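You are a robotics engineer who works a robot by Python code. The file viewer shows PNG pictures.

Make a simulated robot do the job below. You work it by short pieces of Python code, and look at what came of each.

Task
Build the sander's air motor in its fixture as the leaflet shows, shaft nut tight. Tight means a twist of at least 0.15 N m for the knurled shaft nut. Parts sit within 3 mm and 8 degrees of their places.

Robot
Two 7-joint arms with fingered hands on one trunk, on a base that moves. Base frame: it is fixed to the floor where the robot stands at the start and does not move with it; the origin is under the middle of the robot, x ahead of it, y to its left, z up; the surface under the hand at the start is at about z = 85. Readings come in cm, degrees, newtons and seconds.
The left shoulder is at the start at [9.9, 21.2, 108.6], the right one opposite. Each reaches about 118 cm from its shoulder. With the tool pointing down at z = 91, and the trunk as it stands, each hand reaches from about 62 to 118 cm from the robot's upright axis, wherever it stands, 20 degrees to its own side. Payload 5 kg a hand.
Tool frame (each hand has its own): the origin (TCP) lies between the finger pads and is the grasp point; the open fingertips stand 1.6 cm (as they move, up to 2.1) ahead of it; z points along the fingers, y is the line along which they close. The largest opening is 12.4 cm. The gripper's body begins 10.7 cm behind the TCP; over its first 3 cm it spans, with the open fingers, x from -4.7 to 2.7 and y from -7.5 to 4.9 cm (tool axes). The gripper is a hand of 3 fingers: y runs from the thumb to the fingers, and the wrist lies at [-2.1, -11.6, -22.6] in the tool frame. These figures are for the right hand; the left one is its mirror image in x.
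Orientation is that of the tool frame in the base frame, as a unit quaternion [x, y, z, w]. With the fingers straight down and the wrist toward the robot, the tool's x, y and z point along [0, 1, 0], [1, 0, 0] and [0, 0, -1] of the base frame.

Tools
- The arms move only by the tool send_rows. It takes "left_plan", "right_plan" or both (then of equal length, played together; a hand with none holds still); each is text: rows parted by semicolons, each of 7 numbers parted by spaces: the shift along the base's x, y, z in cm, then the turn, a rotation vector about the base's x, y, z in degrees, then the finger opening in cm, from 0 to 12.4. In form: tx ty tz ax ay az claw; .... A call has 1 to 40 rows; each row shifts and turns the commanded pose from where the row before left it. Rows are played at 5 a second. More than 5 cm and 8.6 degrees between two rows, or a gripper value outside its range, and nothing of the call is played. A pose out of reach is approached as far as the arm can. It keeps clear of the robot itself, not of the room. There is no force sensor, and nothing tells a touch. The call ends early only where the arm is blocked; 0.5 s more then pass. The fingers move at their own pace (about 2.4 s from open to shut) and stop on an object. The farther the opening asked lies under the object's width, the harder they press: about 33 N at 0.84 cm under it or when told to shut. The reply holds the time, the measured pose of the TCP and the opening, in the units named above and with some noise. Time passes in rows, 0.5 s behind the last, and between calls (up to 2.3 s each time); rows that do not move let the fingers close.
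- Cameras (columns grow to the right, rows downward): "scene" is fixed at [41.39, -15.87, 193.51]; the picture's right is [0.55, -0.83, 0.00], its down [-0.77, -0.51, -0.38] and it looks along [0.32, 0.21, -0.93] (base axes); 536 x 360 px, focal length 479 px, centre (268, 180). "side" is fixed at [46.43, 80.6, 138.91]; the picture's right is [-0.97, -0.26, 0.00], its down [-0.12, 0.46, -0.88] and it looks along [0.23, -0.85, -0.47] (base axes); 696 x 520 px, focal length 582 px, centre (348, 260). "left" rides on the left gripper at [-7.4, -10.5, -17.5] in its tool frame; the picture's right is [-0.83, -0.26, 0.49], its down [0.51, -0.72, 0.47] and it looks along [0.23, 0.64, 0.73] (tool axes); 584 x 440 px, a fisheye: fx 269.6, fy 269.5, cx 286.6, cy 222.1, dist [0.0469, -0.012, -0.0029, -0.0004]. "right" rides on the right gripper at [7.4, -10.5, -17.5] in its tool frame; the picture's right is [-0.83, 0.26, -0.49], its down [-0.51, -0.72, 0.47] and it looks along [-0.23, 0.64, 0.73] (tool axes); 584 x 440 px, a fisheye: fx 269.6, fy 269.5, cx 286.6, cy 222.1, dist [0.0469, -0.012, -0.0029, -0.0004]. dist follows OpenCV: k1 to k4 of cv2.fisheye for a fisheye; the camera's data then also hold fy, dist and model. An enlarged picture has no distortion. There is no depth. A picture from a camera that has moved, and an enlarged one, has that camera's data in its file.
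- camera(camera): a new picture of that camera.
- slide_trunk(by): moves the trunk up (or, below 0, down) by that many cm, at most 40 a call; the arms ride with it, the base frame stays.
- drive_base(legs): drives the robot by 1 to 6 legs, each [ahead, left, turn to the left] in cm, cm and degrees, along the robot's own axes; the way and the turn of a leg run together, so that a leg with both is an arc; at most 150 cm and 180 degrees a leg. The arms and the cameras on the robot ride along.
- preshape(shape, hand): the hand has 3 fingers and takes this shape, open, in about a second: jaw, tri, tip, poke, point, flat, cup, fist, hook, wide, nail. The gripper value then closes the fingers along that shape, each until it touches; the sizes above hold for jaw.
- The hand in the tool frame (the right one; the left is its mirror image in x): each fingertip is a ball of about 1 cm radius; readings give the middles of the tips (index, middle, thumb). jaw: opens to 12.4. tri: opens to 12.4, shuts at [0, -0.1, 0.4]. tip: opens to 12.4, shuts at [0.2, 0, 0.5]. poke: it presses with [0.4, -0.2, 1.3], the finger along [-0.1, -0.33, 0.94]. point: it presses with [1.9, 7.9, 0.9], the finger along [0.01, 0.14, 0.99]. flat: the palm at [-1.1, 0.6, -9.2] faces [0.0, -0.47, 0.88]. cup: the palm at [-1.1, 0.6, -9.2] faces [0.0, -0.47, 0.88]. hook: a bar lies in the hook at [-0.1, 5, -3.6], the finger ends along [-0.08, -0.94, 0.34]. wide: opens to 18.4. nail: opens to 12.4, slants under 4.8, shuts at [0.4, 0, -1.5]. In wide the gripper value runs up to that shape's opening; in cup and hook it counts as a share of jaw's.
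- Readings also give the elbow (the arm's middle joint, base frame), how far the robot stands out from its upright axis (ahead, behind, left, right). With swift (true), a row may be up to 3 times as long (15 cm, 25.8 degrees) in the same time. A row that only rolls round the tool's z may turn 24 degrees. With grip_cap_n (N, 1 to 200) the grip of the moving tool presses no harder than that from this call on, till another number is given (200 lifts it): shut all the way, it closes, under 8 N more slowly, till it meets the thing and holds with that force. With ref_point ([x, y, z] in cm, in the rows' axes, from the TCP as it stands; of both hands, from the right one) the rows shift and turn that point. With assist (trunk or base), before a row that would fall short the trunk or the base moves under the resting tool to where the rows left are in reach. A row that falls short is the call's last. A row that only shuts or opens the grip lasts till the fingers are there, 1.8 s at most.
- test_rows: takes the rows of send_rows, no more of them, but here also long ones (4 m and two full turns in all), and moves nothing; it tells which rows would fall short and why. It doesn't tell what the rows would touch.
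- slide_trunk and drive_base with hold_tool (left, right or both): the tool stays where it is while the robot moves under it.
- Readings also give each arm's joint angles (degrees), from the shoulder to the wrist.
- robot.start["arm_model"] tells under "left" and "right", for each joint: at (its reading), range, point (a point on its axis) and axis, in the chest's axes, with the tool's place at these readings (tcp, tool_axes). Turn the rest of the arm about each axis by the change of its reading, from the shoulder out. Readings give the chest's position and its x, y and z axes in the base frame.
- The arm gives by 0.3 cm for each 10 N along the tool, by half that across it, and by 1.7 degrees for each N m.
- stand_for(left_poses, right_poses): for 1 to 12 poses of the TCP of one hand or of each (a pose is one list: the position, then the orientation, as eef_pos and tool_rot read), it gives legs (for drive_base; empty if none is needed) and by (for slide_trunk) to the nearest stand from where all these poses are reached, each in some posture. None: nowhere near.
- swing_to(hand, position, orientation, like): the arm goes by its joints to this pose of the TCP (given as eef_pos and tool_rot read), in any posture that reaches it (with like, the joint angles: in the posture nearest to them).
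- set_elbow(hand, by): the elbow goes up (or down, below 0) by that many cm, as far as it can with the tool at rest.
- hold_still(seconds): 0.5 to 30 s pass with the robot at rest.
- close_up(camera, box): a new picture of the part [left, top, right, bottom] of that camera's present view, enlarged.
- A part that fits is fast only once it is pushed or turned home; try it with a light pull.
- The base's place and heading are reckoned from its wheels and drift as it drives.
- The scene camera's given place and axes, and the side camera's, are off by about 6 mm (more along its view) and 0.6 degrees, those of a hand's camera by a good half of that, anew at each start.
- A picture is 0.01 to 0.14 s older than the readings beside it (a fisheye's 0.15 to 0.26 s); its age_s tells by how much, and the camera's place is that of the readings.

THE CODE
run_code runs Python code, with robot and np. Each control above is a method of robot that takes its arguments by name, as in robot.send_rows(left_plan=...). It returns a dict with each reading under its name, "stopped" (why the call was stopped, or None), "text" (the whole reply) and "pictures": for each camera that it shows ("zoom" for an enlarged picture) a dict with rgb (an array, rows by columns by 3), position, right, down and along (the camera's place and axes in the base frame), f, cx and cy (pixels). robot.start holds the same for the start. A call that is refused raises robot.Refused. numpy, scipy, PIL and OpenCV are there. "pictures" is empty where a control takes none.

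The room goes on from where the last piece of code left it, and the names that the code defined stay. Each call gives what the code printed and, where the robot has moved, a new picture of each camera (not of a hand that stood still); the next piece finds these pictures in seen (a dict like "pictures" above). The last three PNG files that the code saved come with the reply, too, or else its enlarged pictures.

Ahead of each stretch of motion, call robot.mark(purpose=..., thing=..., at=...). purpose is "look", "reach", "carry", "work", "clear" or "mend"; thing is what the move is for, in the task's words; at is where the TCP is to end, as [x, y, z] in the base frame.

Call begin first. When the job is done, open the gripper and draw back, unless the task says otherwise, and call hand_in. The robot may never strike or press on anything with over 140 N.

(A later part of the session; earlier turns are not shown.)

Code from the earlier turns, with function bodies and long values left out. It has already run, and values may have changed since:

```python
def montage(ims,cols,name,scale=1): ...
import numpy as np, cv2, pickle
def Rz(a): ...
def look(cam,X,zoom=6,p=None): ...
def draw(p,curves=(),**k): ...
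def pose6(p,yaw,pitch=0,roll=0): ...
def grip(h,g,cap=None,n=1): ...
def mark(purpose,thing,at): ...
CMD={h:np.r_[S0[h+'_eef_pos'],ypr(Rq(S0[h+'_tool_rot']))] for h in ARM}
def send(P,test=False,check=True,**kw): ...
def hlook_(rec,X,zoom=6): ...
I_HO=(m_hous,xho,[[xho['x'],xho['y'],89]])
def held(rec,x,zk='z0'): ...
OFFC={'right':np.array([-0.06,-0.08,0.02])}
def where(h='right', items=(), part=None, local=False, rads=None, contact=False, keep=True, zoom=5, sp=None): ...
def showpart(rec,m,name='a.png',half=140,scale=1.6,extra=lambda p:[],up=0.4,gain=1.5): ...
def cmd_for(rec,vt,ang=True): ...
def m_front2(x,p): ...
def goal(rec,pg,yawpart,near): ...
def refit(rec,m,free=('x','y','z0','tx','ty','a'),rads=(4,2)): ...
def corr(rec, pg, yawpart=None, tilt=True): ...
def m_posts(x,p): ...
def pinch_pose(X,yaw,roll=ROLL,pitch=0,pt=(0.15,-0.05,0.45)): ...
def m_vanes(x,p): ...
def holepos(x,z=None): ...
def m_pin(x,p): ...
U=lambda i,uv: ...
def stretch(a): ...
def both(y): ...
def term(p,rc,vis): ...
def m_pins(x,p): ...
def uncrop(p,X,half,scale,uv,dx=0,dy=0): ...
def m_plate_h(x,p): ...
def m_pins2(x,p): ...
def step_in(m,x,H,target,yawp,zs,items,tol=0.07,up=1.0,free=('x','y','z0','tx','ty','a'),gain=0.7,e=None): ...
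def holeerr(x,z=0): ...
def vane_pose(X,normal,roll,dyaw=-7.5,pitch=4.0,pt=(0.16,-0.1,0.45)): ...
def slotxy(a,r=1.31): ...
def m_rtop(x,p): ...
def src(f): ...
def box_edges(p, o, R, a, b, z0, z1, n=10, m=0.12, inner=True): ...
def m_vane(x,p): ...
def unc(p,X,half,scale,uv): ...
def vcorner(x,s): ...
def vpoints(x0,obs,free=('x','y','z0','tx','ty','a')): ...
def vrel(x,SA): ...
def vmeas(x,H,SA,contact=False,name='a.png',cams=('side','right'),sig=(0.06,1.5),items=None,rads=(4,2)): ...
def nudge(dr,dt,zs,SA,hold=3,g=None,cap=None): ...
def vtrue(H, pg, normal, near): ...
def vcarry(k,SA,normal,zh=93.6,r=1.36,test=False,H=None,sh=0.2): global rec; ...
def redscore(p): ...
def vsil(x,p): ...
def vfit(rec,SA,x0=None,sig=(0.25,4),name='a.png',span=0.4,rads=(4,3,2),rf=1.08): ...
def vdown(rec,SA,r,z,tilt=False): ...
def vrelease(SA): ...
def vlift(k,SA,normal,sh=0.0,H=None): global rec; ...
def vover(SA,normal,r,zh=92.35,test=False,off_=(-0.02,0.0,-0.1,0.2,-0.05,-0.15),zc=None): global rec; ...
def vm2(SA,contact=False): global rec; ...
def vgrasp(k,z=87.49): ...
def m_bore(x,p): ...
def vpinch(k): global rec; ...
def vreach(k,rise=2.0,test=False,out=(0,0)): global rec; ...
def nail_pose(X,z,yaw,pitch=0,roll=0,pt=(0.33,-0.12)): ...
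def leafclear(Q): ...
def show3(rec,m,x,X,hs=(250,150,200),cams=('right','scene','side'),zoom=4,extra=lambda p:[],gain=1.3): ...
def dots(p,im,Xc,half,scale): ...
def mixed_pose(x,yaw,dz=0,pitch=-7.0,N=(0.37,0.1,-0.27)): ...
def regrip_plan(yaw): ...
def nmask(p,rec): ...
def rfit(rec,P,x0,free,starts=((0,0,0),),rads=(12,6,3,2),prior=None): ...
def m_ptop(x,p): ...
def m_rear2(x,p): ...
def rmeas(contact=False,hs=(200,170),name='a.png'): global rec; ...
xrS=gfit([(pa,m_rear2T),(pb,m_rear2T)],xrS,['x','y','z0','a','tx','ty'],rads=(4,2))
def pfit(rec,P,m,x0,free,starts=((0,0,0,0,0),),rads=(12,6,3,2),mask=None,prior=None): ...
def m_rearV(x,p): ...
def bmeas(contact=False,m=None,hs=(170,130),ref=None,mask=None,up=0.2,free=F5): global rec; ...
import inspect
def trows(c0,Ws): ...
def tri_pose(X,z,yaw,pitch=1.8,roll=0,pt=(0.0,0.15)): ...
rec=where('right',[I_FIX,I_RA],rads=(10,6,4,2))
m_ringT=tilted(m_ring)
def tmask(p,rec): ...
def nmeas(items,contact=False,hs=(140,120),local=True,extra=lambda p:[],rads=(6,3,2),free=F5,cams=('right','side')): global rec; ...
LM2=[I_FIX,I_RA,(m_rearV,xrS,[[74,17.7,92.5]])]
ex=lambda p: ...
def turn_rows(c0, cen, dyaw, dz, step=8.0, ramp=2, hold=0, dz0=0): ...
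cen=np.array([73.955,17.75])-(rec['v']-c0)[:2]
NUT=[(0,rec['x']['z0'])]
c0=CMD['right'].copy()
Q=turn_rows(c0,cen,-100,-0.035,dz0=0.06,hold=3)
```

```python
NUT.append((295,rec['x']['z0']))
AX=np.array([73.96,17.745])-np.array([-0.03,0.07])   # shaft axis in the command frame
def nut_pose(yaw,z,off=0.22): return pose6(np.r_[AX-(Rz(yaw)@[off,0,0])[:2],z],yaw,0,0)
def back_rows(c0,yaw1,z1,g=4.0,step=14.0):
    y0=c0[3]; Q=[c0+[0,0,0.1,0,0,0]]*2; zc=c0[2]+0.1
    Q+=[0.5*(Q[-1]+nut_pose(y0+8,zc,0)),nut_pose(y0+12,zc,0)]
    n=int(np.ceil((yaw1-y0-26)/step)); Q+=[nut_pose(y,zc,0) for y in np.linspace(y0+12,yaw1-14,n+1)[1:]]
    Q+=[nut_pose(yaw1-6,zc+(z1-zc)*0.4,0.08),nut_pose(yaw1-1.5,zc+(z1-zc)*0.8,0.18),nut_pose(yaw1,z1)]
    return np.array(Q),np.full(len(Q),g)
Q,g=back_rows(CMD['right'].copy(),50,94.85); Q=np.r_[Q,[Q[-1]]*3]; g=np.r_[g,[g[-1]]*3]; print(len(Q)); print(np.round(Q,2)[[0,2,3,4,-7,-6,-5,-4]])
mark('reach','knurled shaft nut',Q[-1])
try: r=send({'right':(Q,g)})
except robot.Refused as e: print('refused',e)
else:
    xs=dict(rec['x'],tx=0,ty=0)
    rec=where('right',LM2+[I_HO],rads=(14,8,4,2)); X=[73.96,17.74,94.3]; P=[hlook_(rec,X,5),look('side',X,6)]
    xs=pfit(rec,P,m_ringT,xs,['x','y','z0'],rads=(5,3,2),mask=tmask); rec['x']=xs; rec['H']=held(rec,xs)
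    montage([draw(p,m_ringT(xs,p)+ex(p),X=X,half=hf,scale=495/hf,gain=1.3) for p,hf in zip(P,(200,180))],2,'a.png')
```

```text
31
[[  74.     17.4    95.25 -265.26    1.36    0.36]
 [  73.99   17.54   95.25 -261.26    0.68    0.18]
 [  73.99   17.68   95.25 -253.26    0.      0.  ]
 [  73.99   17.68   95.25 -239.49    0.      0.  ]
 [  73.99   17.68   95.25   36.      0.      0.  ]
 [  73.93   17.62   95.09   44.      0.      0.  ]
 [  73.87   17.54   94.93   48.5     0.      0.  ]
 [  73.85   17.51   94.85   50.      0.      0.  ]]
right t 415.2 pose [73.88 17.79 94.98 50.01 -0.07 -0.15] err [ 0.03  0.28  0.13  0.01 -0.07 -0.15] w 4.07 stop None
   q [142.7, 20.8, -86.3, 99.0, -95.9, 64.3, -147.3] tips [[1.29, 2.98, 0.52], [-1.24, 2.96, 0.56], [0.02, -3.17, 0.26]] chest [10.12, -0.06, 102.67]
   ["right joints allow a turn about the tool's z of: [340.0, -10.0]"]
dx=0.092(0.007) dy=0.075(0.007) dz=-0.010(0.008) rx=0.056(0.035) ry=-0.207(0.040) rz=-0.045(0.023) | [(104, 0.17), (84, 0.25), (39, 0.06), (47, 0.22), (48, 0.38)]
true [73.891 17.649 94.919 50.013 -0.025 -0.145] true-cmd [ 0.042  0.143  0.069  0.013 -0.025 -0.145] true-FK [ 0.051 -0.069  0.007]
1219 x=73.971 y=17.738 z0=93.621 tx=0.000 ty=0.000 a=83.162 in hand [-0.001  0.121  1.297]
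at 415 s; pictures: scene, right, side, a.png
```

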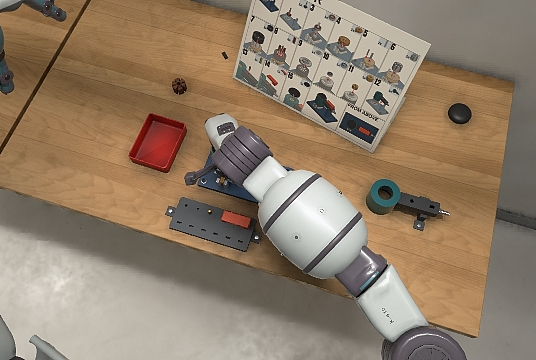

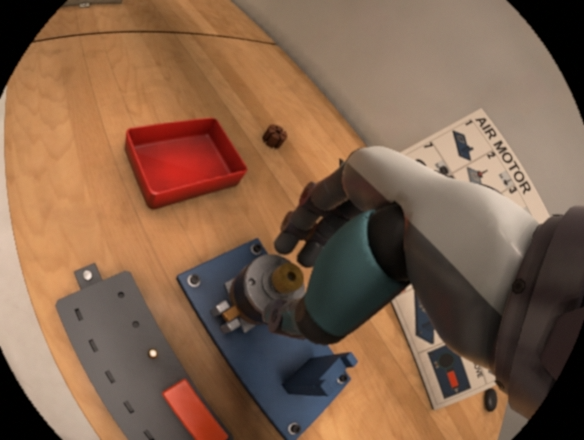

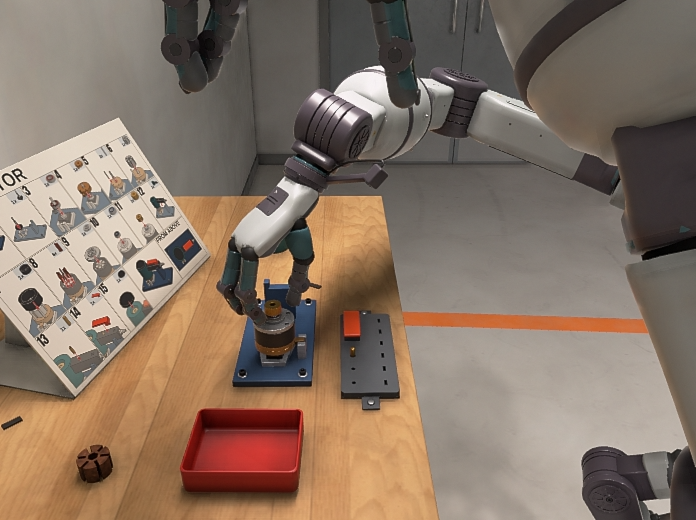

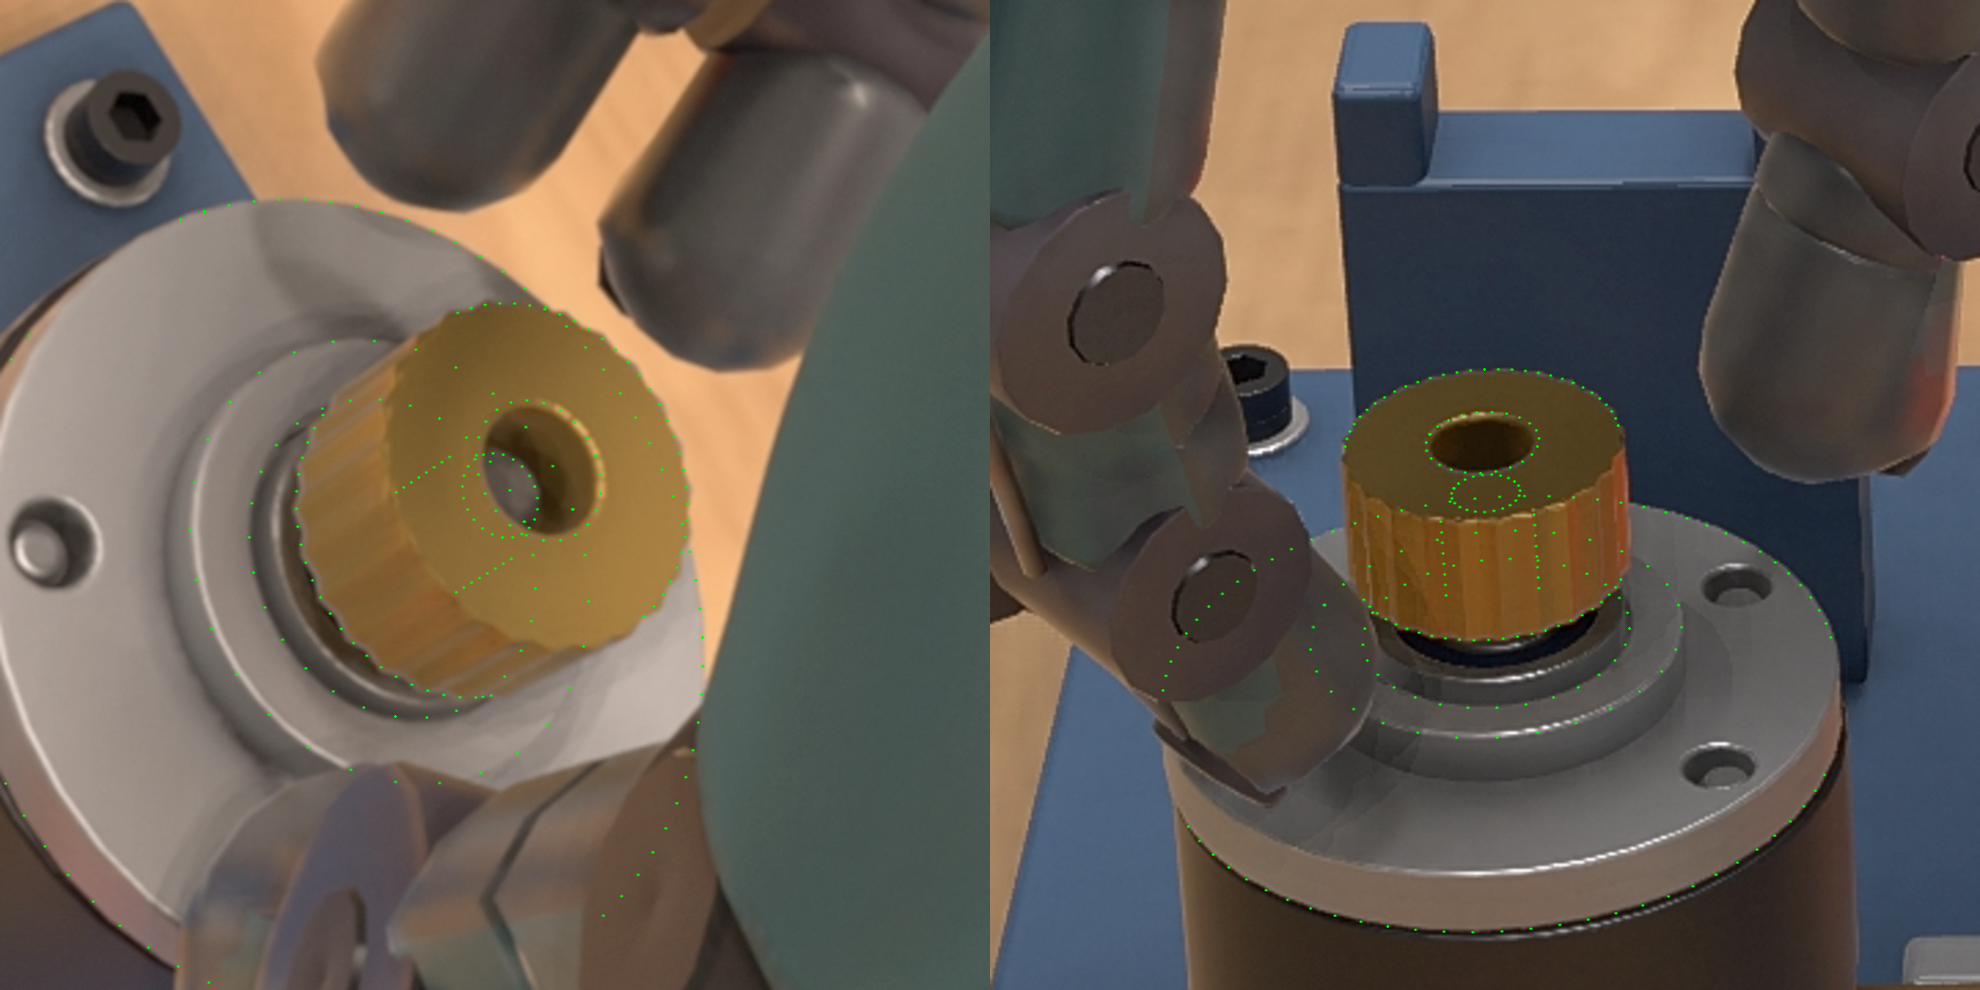

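```python
def nutlook(contact=False):
    global rec
    xs=dict(rec['x'],tx=0,ty=0)
    rec=where('right',LM2+[I_HO],rads=(14,8,4,2),contact=contact); X=[73.96,17.74,xs['z0']+0.6]; P=[hlook_(rec,X,5),look('side',X,6)]
    xs=pfit(rec,P,m_ringT,xs,['x','y','z0'],rads=(8,5,3,2),mask=tmask); rec['x']=xs; rec['H']=held(rec,xs); rec['pv']=P
    montage([draw(p,m_ringT(xs,p)+ex(p),X=X,half=hf,scale=495/hf,gain=1.3) for p,hf in zip(P,(200,180))],2,'a.png'); return xs
def stroke(dyaw=-320,dz=-0.12,cap=10):
    mark('work','knurled shaft nut',nut_pose(CMD['right'][3]+dyaw,CMD['right'][2]+dz))
    r=grip('right',0,cap=cap,n=1)
    Q=turn_rows(CMD['right'].copy(),AX,dyaw,dz,step=8.5); 
    return send({'right':(Q,np.zeros(len(Q)))})
def wind(z1,yaw1=50):
    Q,g=back_rows(CMD['right'].copy(),yaw1,z1); Q=np.r_[Q,[Q[-1]]*3]; g=np.r_[g,[g[-1]]*3]
    mark('reach','knurled shaft nut',Q[-1]); return send({'right':(Q,g)})
r=stroke(-320,-0.14)
r=wind(94.72)
rec['x']['z0']=93.5; xs=nutlook(); NUT.append((615,xs['z0']))
```

```text
right t 417.1 pose [73.88 17.88 94.94 50.01 -0.07 -0.15] err [ 0.03  0.37  0.09  0.01 -0.07 -0.15] w 1.53 stop None
   q [142.7, 20.8, -86.3, 98.9, -96.0, 64.2, -147.3] tips [[1.29, 1.57, 0.54], [-1.39, 1.68, 0.5], [-0.03, -1.88, 0.26]] chest [10.14, -0.04, 102.67]
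   ["right joints allow a turn about the tool's z of: [340.0, -10.0]"]
right t 425.4 pose [  74.06   17.67   94.78 -269.89    0.      0.11] err [0.07 0.21 0.07 0.11 0.   0.11] w 1.41 stop None
   q [159.2, 16.3, -111.3, 86.7, -39.3, 49.0, 142.9] tips [[1.29, 1.57, 0.54], [-1.26, 1.5, 0.42], [-0.1, -1.91, 0.29]] chest [10.19, 0.06, 102.43]
   ["right joints allow a turn about the tool's z of: [20.0, -330.0]"]
right t 431.8 pose [73.78 17.83 94.93 50.12 -0.07 -0.15] err [-0.07  0.32  0.21  0.12 -0.07 -0.15] w 3.96 stop None
   q [144.7, 20.8, -87.2, 98.8, -94.4, 63.7, -147.5] tips [[1.14, 2.89, 0.48], [-1.22, 3.02, 0.48], [0.0, -3.15, 0.26]] chest [10.15, 0.03, 101.86]
   ["right joints allow a turn about the tool's z of: [340.0, -10.0]"]
dx=-0.048(0.007) dy=0.006(0.008) dz=0.132(0.009) rx=-0.136(0.038) ry=-0.101(0.042) rz=-0.003(0.023) | [(99, 0.13), (85, 0.25), (40, 0.28), (47, 0.31), (48, 0.57)]
true [73.794 17.693 94.985 50.201 -0.048 -0.335] true-cmd [-0.054  0.187  0.265  0.201 -0.048 -0.335] true-FK [ 0.075 -0.12   0.042]
1233 x=73.977 y=17.717 z0=93.516 tx=0.000 ty=0.000 a=83.162 in hand [-0.117  0.136  1.469]
at 432 s; pictures: scene, side, a.png
```

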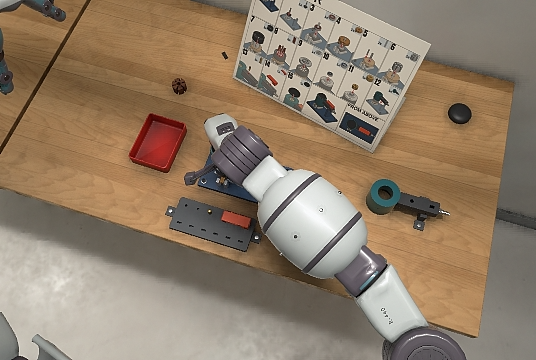

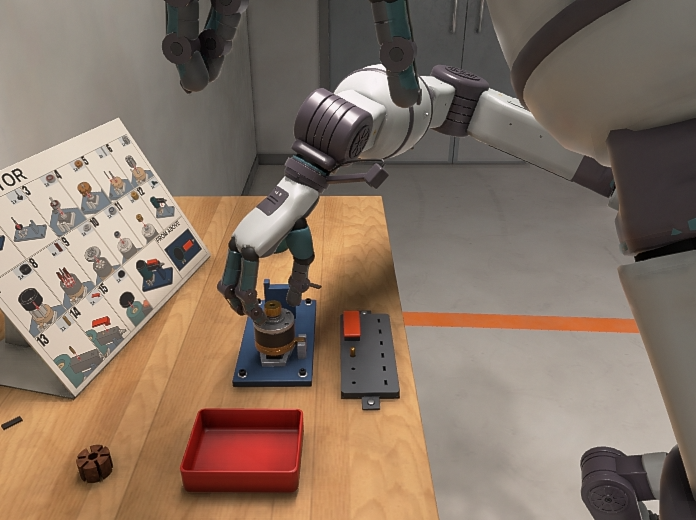

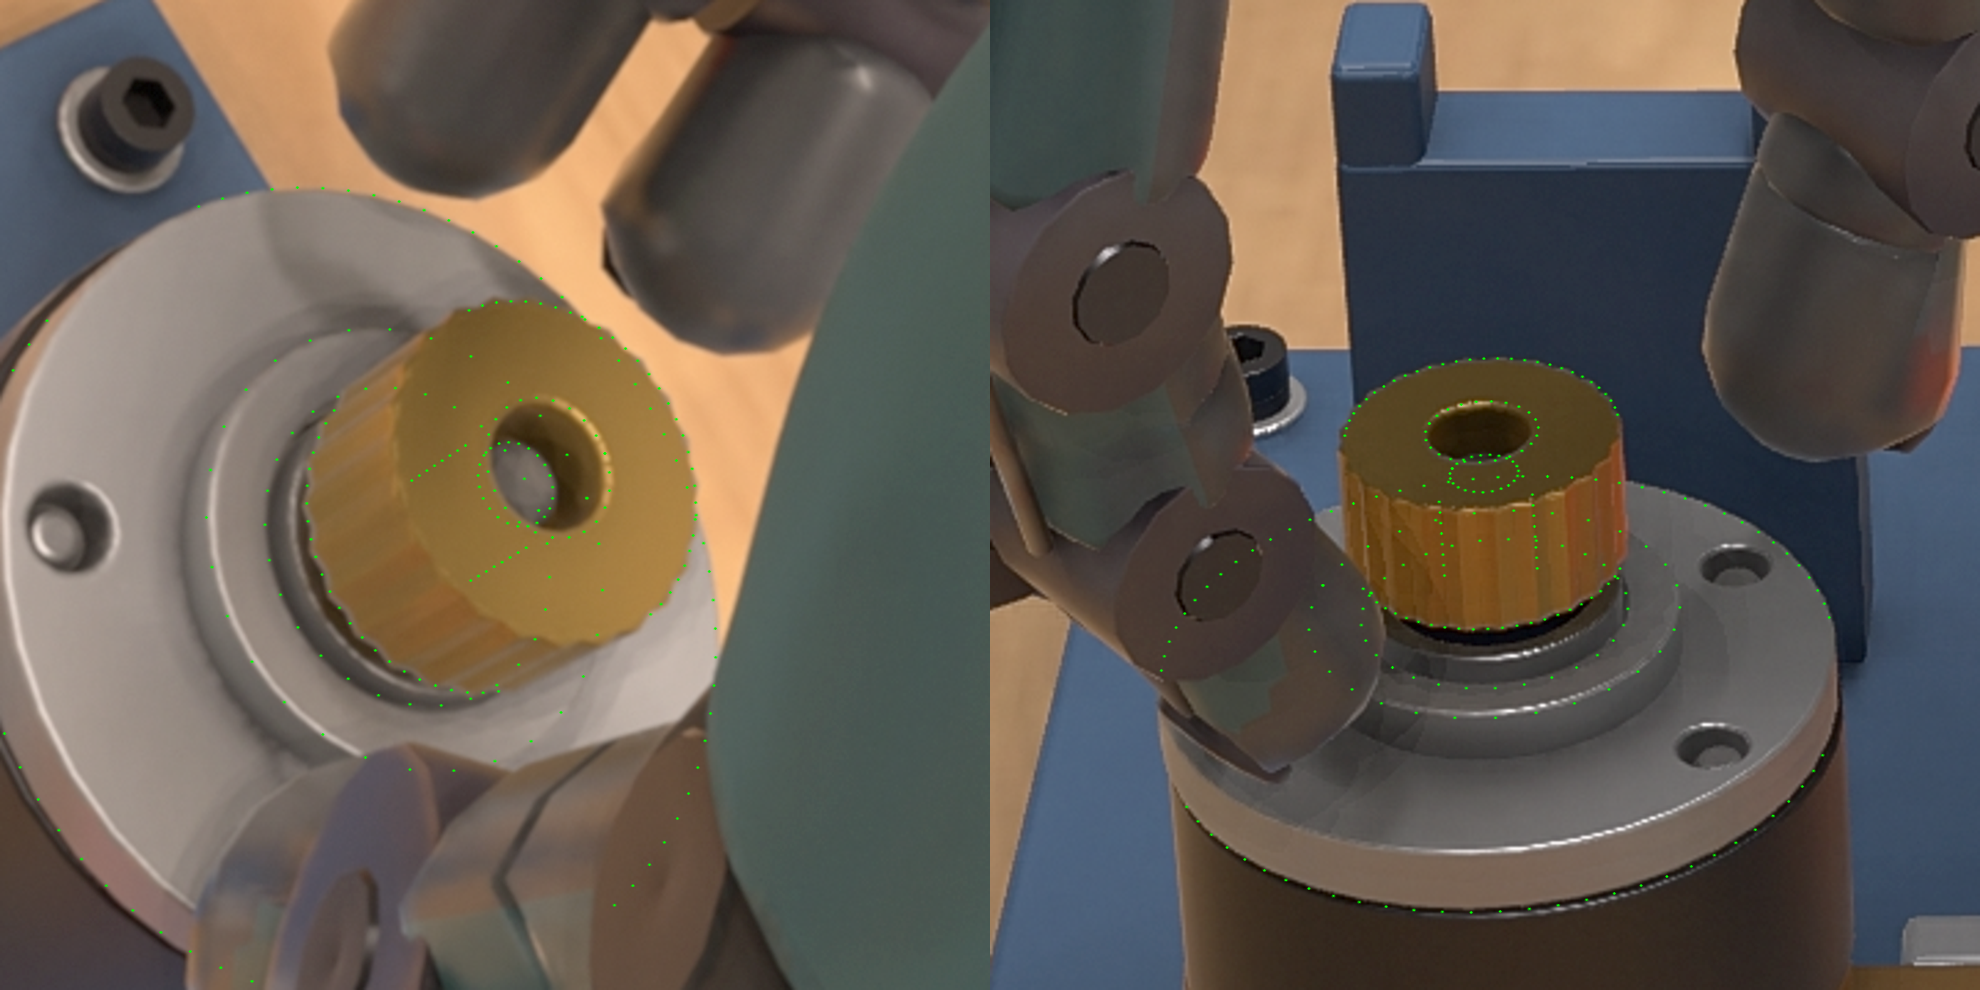

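```python
def nut_pose(yaw,z,off=0.14): return pose6(np.r_[AX-(Rz(yaw)@[off,0,0])[:2],z],yaw,0,0)
def stroke(dyaw=-320,dz=-0.12,cap=10,z=None):
    c=nut_pose(CMD['right'][3],CMD['right'][2] if z is None else z)
    mark('work','knurled shaft nut',nut_pose(c[3]+dyaw,c[2]+dz))
    r=send({'right':(np.array([c,c,c]),np.array([3.0,2.6,0]))},grip_cap_n=cap)
    Q=turn_rows(CMD['right'].copy(),AX,dyaw,dz,step=8.5); 
    return send({'right':(Q,np.zeros(len(Q)))})
r=stroke(-320,-0.13,z=94.55)
r=wind(94.45)
rec['x']['z0']=93.41; xs=nutlook(); NUT.append((935,xs['z0']))
```

```text
right t 434.1 pose [73.76 17.82 94.87 50.12 -0.07 -0.15] err [-0.14  0.25  0.32  0.12 -0.07 -0.15] w 1.67 stop None
   q [144.6, 20.8, -87.2, 98.9, -94.4, 63.7, -147.5] tips [[1.17, 1.66, 0.54], [-1.23, 1.93, 0.54], [0.01, -1.81, 0.36]] chest [10.15, 0.02, 101.86]
   ["right joints allow a turn about the tool's z of: [340.0, -10.0]"]
right t 442.6 pose [  73.97   17.8    94.82 -269.77   -0.     -0.23] err [-0.02  0.27  0.4   0.23 -0.   -0.23] w 1.54 stop None
   q [159.9, 16.3, -111.3, 86.9, -39.2, 49.0, 143.0] tips [[1.31, 1.54, 0.51], [-1.15, 1.69, 0.36], [-0.01, -1.79, 0.29]] chest [10.17, -0.0, 101.83]
   ["right joints allow a turn about the tool's z of: [20.0, -330.0]"]
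right t 449.1 pose [73.83 17.86 94.93 50.12 -0.07 -0.15] err [-0.07  0.29  0.48  0.12 -0.07 -0.15] w 3.9 stop None
   q [144.3, 20.7, -86.8, 98.9, -94.7, 64.0, -147.4] tips [[1.33, 2.88, 0.49], [-1.16, 2.87, 0.46], [0.01, -3.11, 0.26]] chest [10.16, 0.03, 101.89]
   ["right joints allow a turn about the tool's z of: [340.0, -10.0]"]
dx=-0.030(0.007) dy=-0.042(0.007) dz=0.110(0.009) rx=0.226(0.036) ry=-0.077(0.043) rz=0.063(0.023) | [(101, 0.22), (84, 0.12), (39, 0.39), (46, 0.3), (47, 0.49)]
true [73.747 17.737 94.906 50.108 -0.093 -0.258] true-cmd [-0.153  0.17   0.456  0.108 -0.093 -0.258] true-FK [ 0.149 -0.199  0.03 ]
1208 x=73.980 y=17.740 z0=93.405 tx=0.000 ty=0.000 a=83.162 in hand [-0.17   0.154  1.502]
at 449 s; pictures: scene, side, a.png
```

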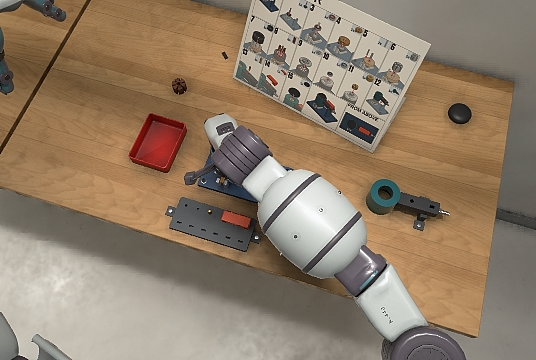

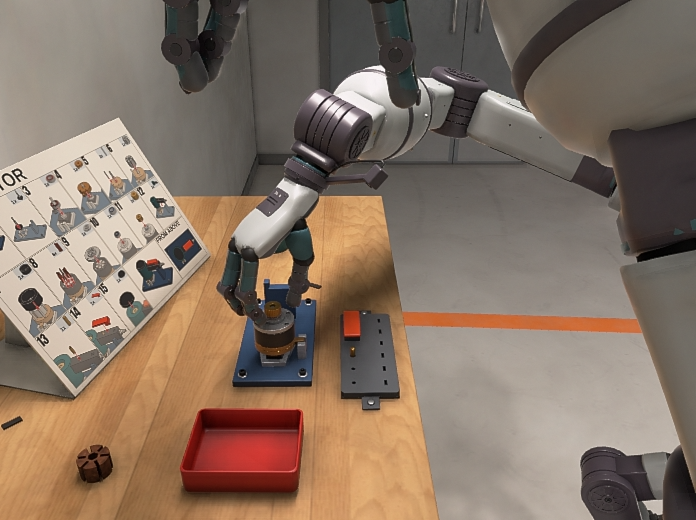

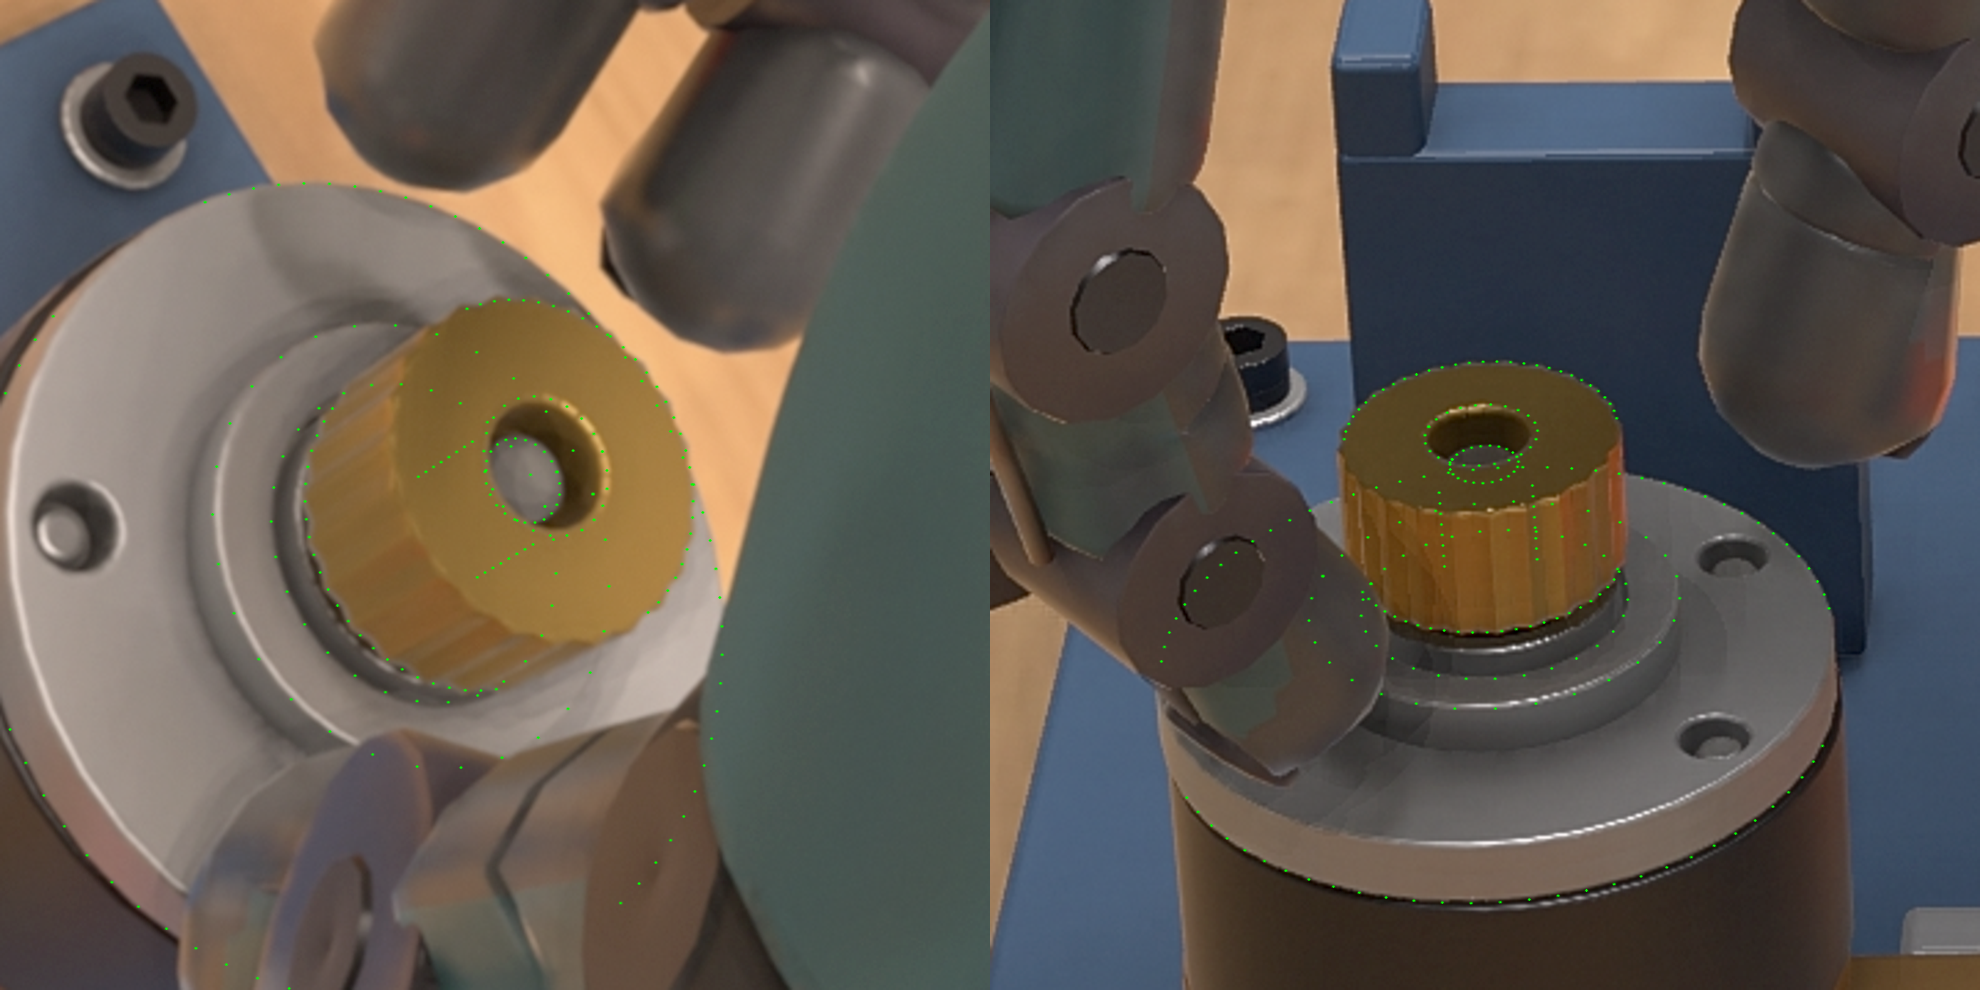

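```python
def rebase(o=(-0.03,0.07,0.03)):
    CMD['right'][:3]=rec['p']-np.array(o); OFFC['right']=np.array(o,float)
rebase()
r=stroke(-320,-0.12,z=94.55)
r=wind(94.45)
OFFC['right']=OFFC['right']+[0,0,0.1]
rec['x']['z0']=93.29; xs=nutlook(); NUT.append((1255,xs['z0']))
```

```text
right t 451.6 pose [74.   17.69 94.48 50.12 -0.07 -0.15] err [ 0.1   0.12 -0.07  0.12 -0.07 -0.15] w 1.9 stop None
   q [144.0, 20.8, -87.0, 98.9, -95.1, 63.8, -147.4] tips [[1.21, 1.81, 0.36], [-1.21, 1.8, 0.5], [-0.03, -1.94, 0.29]] chest [10.14, 0.03, 101.89]
   ["right joints allow a turn about the tool's z of: [340.0, -10.0]"]
right t 460.1 pose [  74.08   17.69   94.56 -269.54   -0.12   -0.23] err [ 0.09  0.16  0.13  0.46 -0.12 -0.23] w 1.26 stop None
   q [160.2, 15.9, -112.5, 86.6, -37.7, 48.5, 141.6] tips [[1.19, 1.31, 0.4], [-1.2, 1.73, 0.61], [-0.28, -1.47, 0.32]] chest [10.34, 0.0, 101.99]
   ["right joints allow a turn about the tool's z of: [20.0, -330.0]"]
right t 466.5 pose [74.05 17.75 94.53 49.87 -0.11 -0.04] err [ 0.15  0.18  0.08 -0.13 -0.11 -0.04] w 3.84 stop None
   q [143.6, 20.9, -86.4, 99.0, -95.4, 64.2, -147.2] tips [[1.18, 2.89, 0.44], [-1.23, 2.98, 0.42], [0.08, -3.03, 0.34]] chest [10.31, 0.13, 101.77]
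   ["right joints allow a turn about the tool's z of: [340.0, -10.0]"]
dx=0.005(0.007) dy=-0.074(0.009) dz=0.015(0.009) rx=-0.149(0.045) ry=-0.040(0.044) rz=-0.051(0.025) | [(104, 0.18), (88, 0.14), (40, 0.13), (46, 0.32), (26, 1.59)]
true [73.964 17.575 94.532 49.881  0.105 -0.163] true-cmd [ 0.064  0.007  0.082 -0.119  0.105 -0.163] true-FK [ 0.022 -0.288  0.141]
1223 x=73.956 y=17.689 z0=93.308 tx=0.000 ty=0.000 a=83.162 in hand [0.083 0.08  1.224]
at 467 s; pictures: scene, right, side, a.png
```

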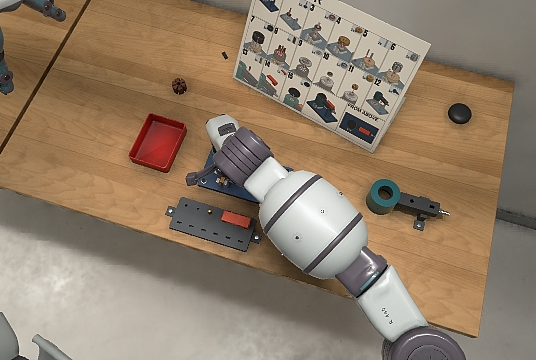

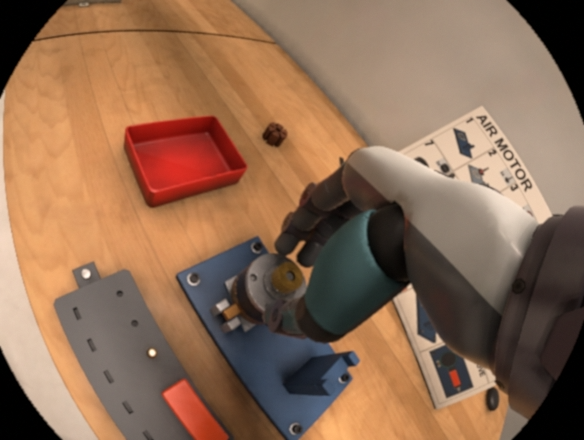

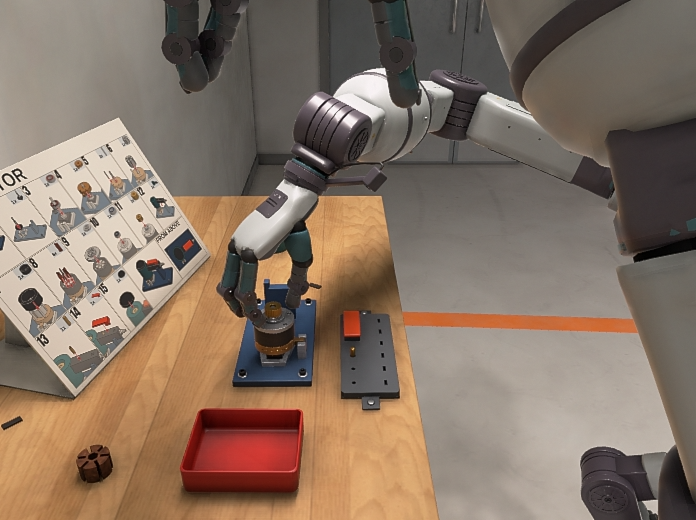

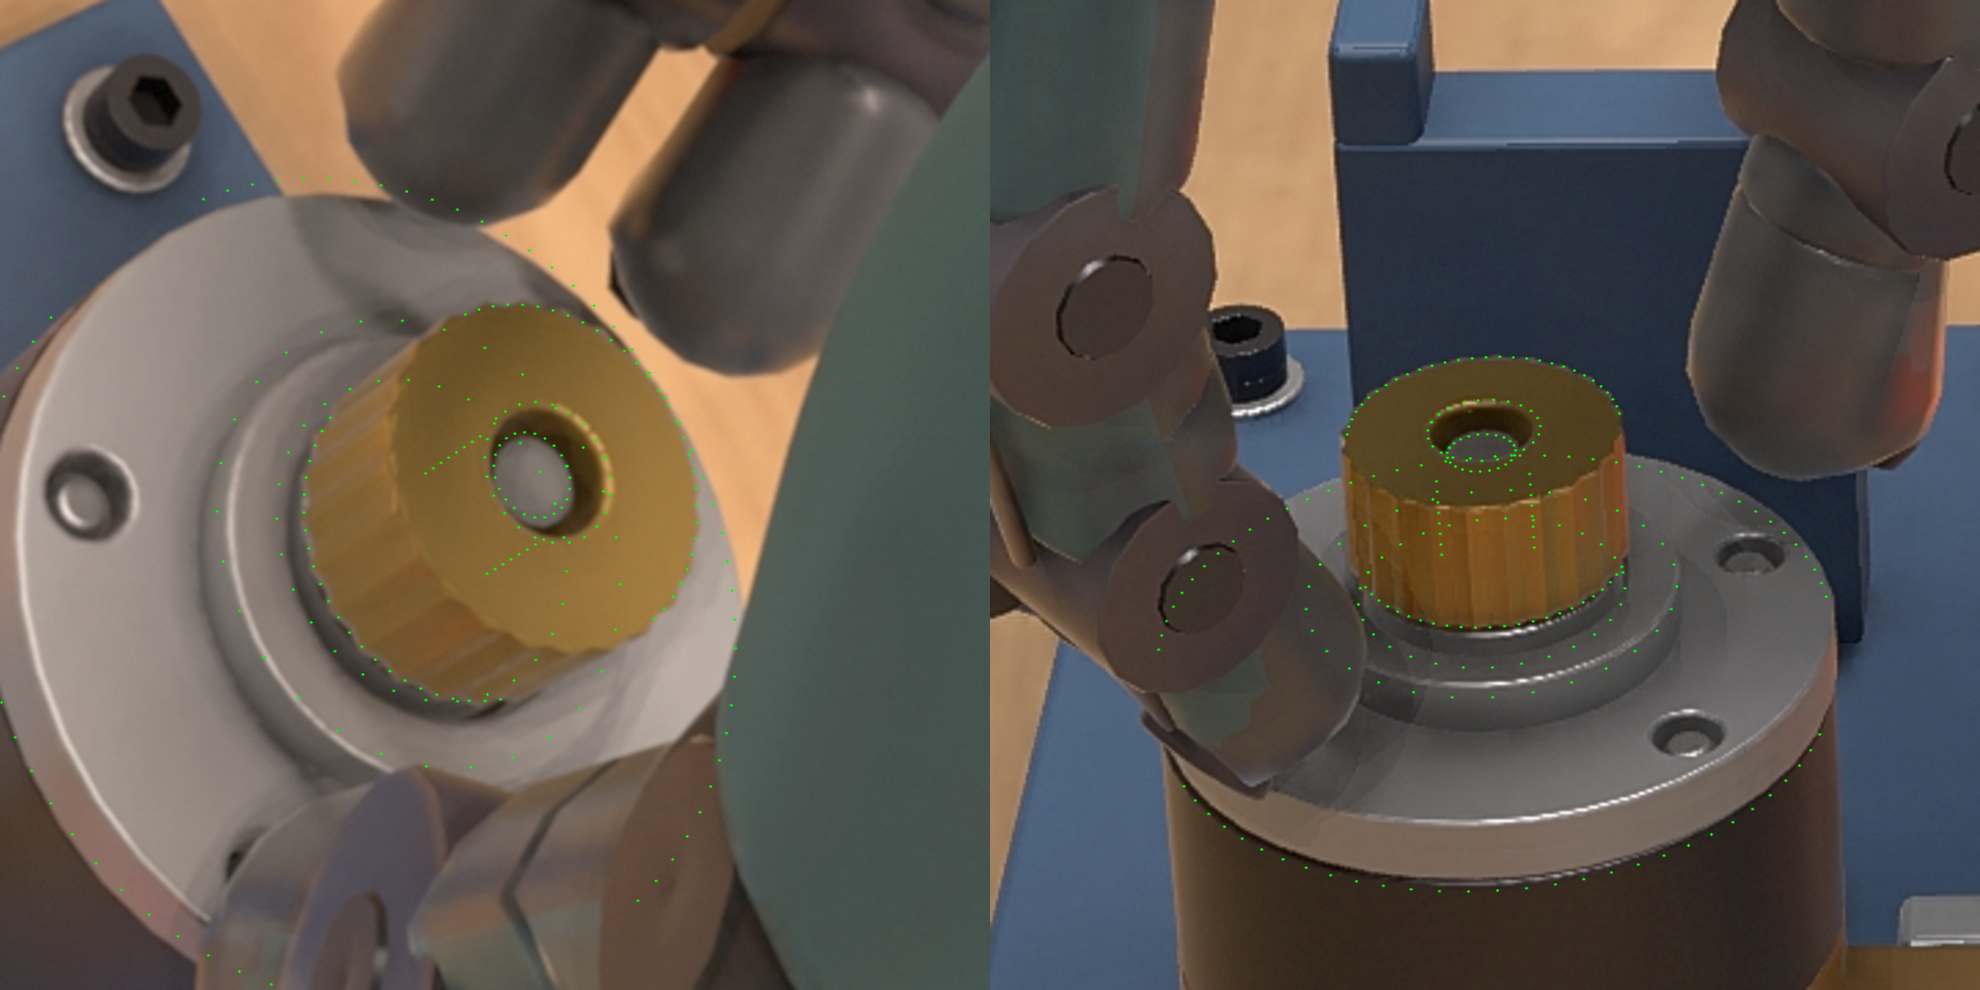

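```python
p1=look('side',[73.9,17.7,90.5],4); p2=look('scene',[73.9,17.7,91],6); p3=hlook_(rec,[72.5,17.7,90],3); p4=look('side',[73.96,17.7,93.2],6)
montage([draw(p1,[],X=[73.5,17.7,90.3],half=200,scale=495/200,gain=1.5),draw(p3,[],X=[72.5,17.7,90.5],half=250,scale=495/250,gain=1.3)],2,'a.png')
montage([draw(p4,[],X=[73.96,17.7,93.2],half=70,scale=495/70,gain=1.5),draw(p2,[],X=[73.5,17.7,90],half=200,scale=495/200,gain=1.3)],2,'b.png')
print(xrS); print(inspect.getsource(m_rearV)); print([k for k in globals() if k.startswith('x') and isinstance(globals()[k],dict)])
```

```text
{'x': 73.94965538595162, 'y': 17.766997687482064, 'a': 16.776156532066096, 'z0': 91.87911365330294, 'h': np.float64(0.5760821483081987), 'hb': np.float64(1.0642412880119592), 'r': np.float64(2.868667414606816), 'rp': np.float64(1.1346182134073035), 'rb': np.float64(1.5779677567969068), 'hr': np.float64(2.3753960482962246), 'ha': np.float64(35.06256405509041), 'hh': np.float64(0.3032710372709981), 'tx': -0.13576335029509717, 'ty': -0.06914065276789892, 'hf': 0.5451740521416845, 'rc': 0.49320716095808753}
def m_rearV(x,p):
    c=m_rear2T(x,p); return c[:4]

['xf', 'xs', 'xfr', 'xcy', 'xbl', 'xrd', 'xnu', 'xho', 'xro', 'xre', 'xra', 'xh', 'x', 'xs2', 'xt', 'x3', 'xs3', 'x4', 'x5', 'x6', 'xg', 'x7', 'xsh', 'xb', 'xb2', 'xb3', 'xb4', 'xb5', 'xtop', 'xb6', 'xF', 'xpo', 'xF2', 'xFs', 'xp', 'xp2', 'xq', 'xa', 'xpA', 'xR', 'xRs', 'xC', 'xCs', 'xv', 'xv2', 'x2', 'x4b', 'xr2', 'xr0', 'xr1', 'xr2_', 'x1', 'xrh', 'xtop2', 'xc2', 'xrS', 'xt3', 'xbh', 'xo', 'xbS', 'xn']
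at 467 s; pictures: a.png, b.png
```

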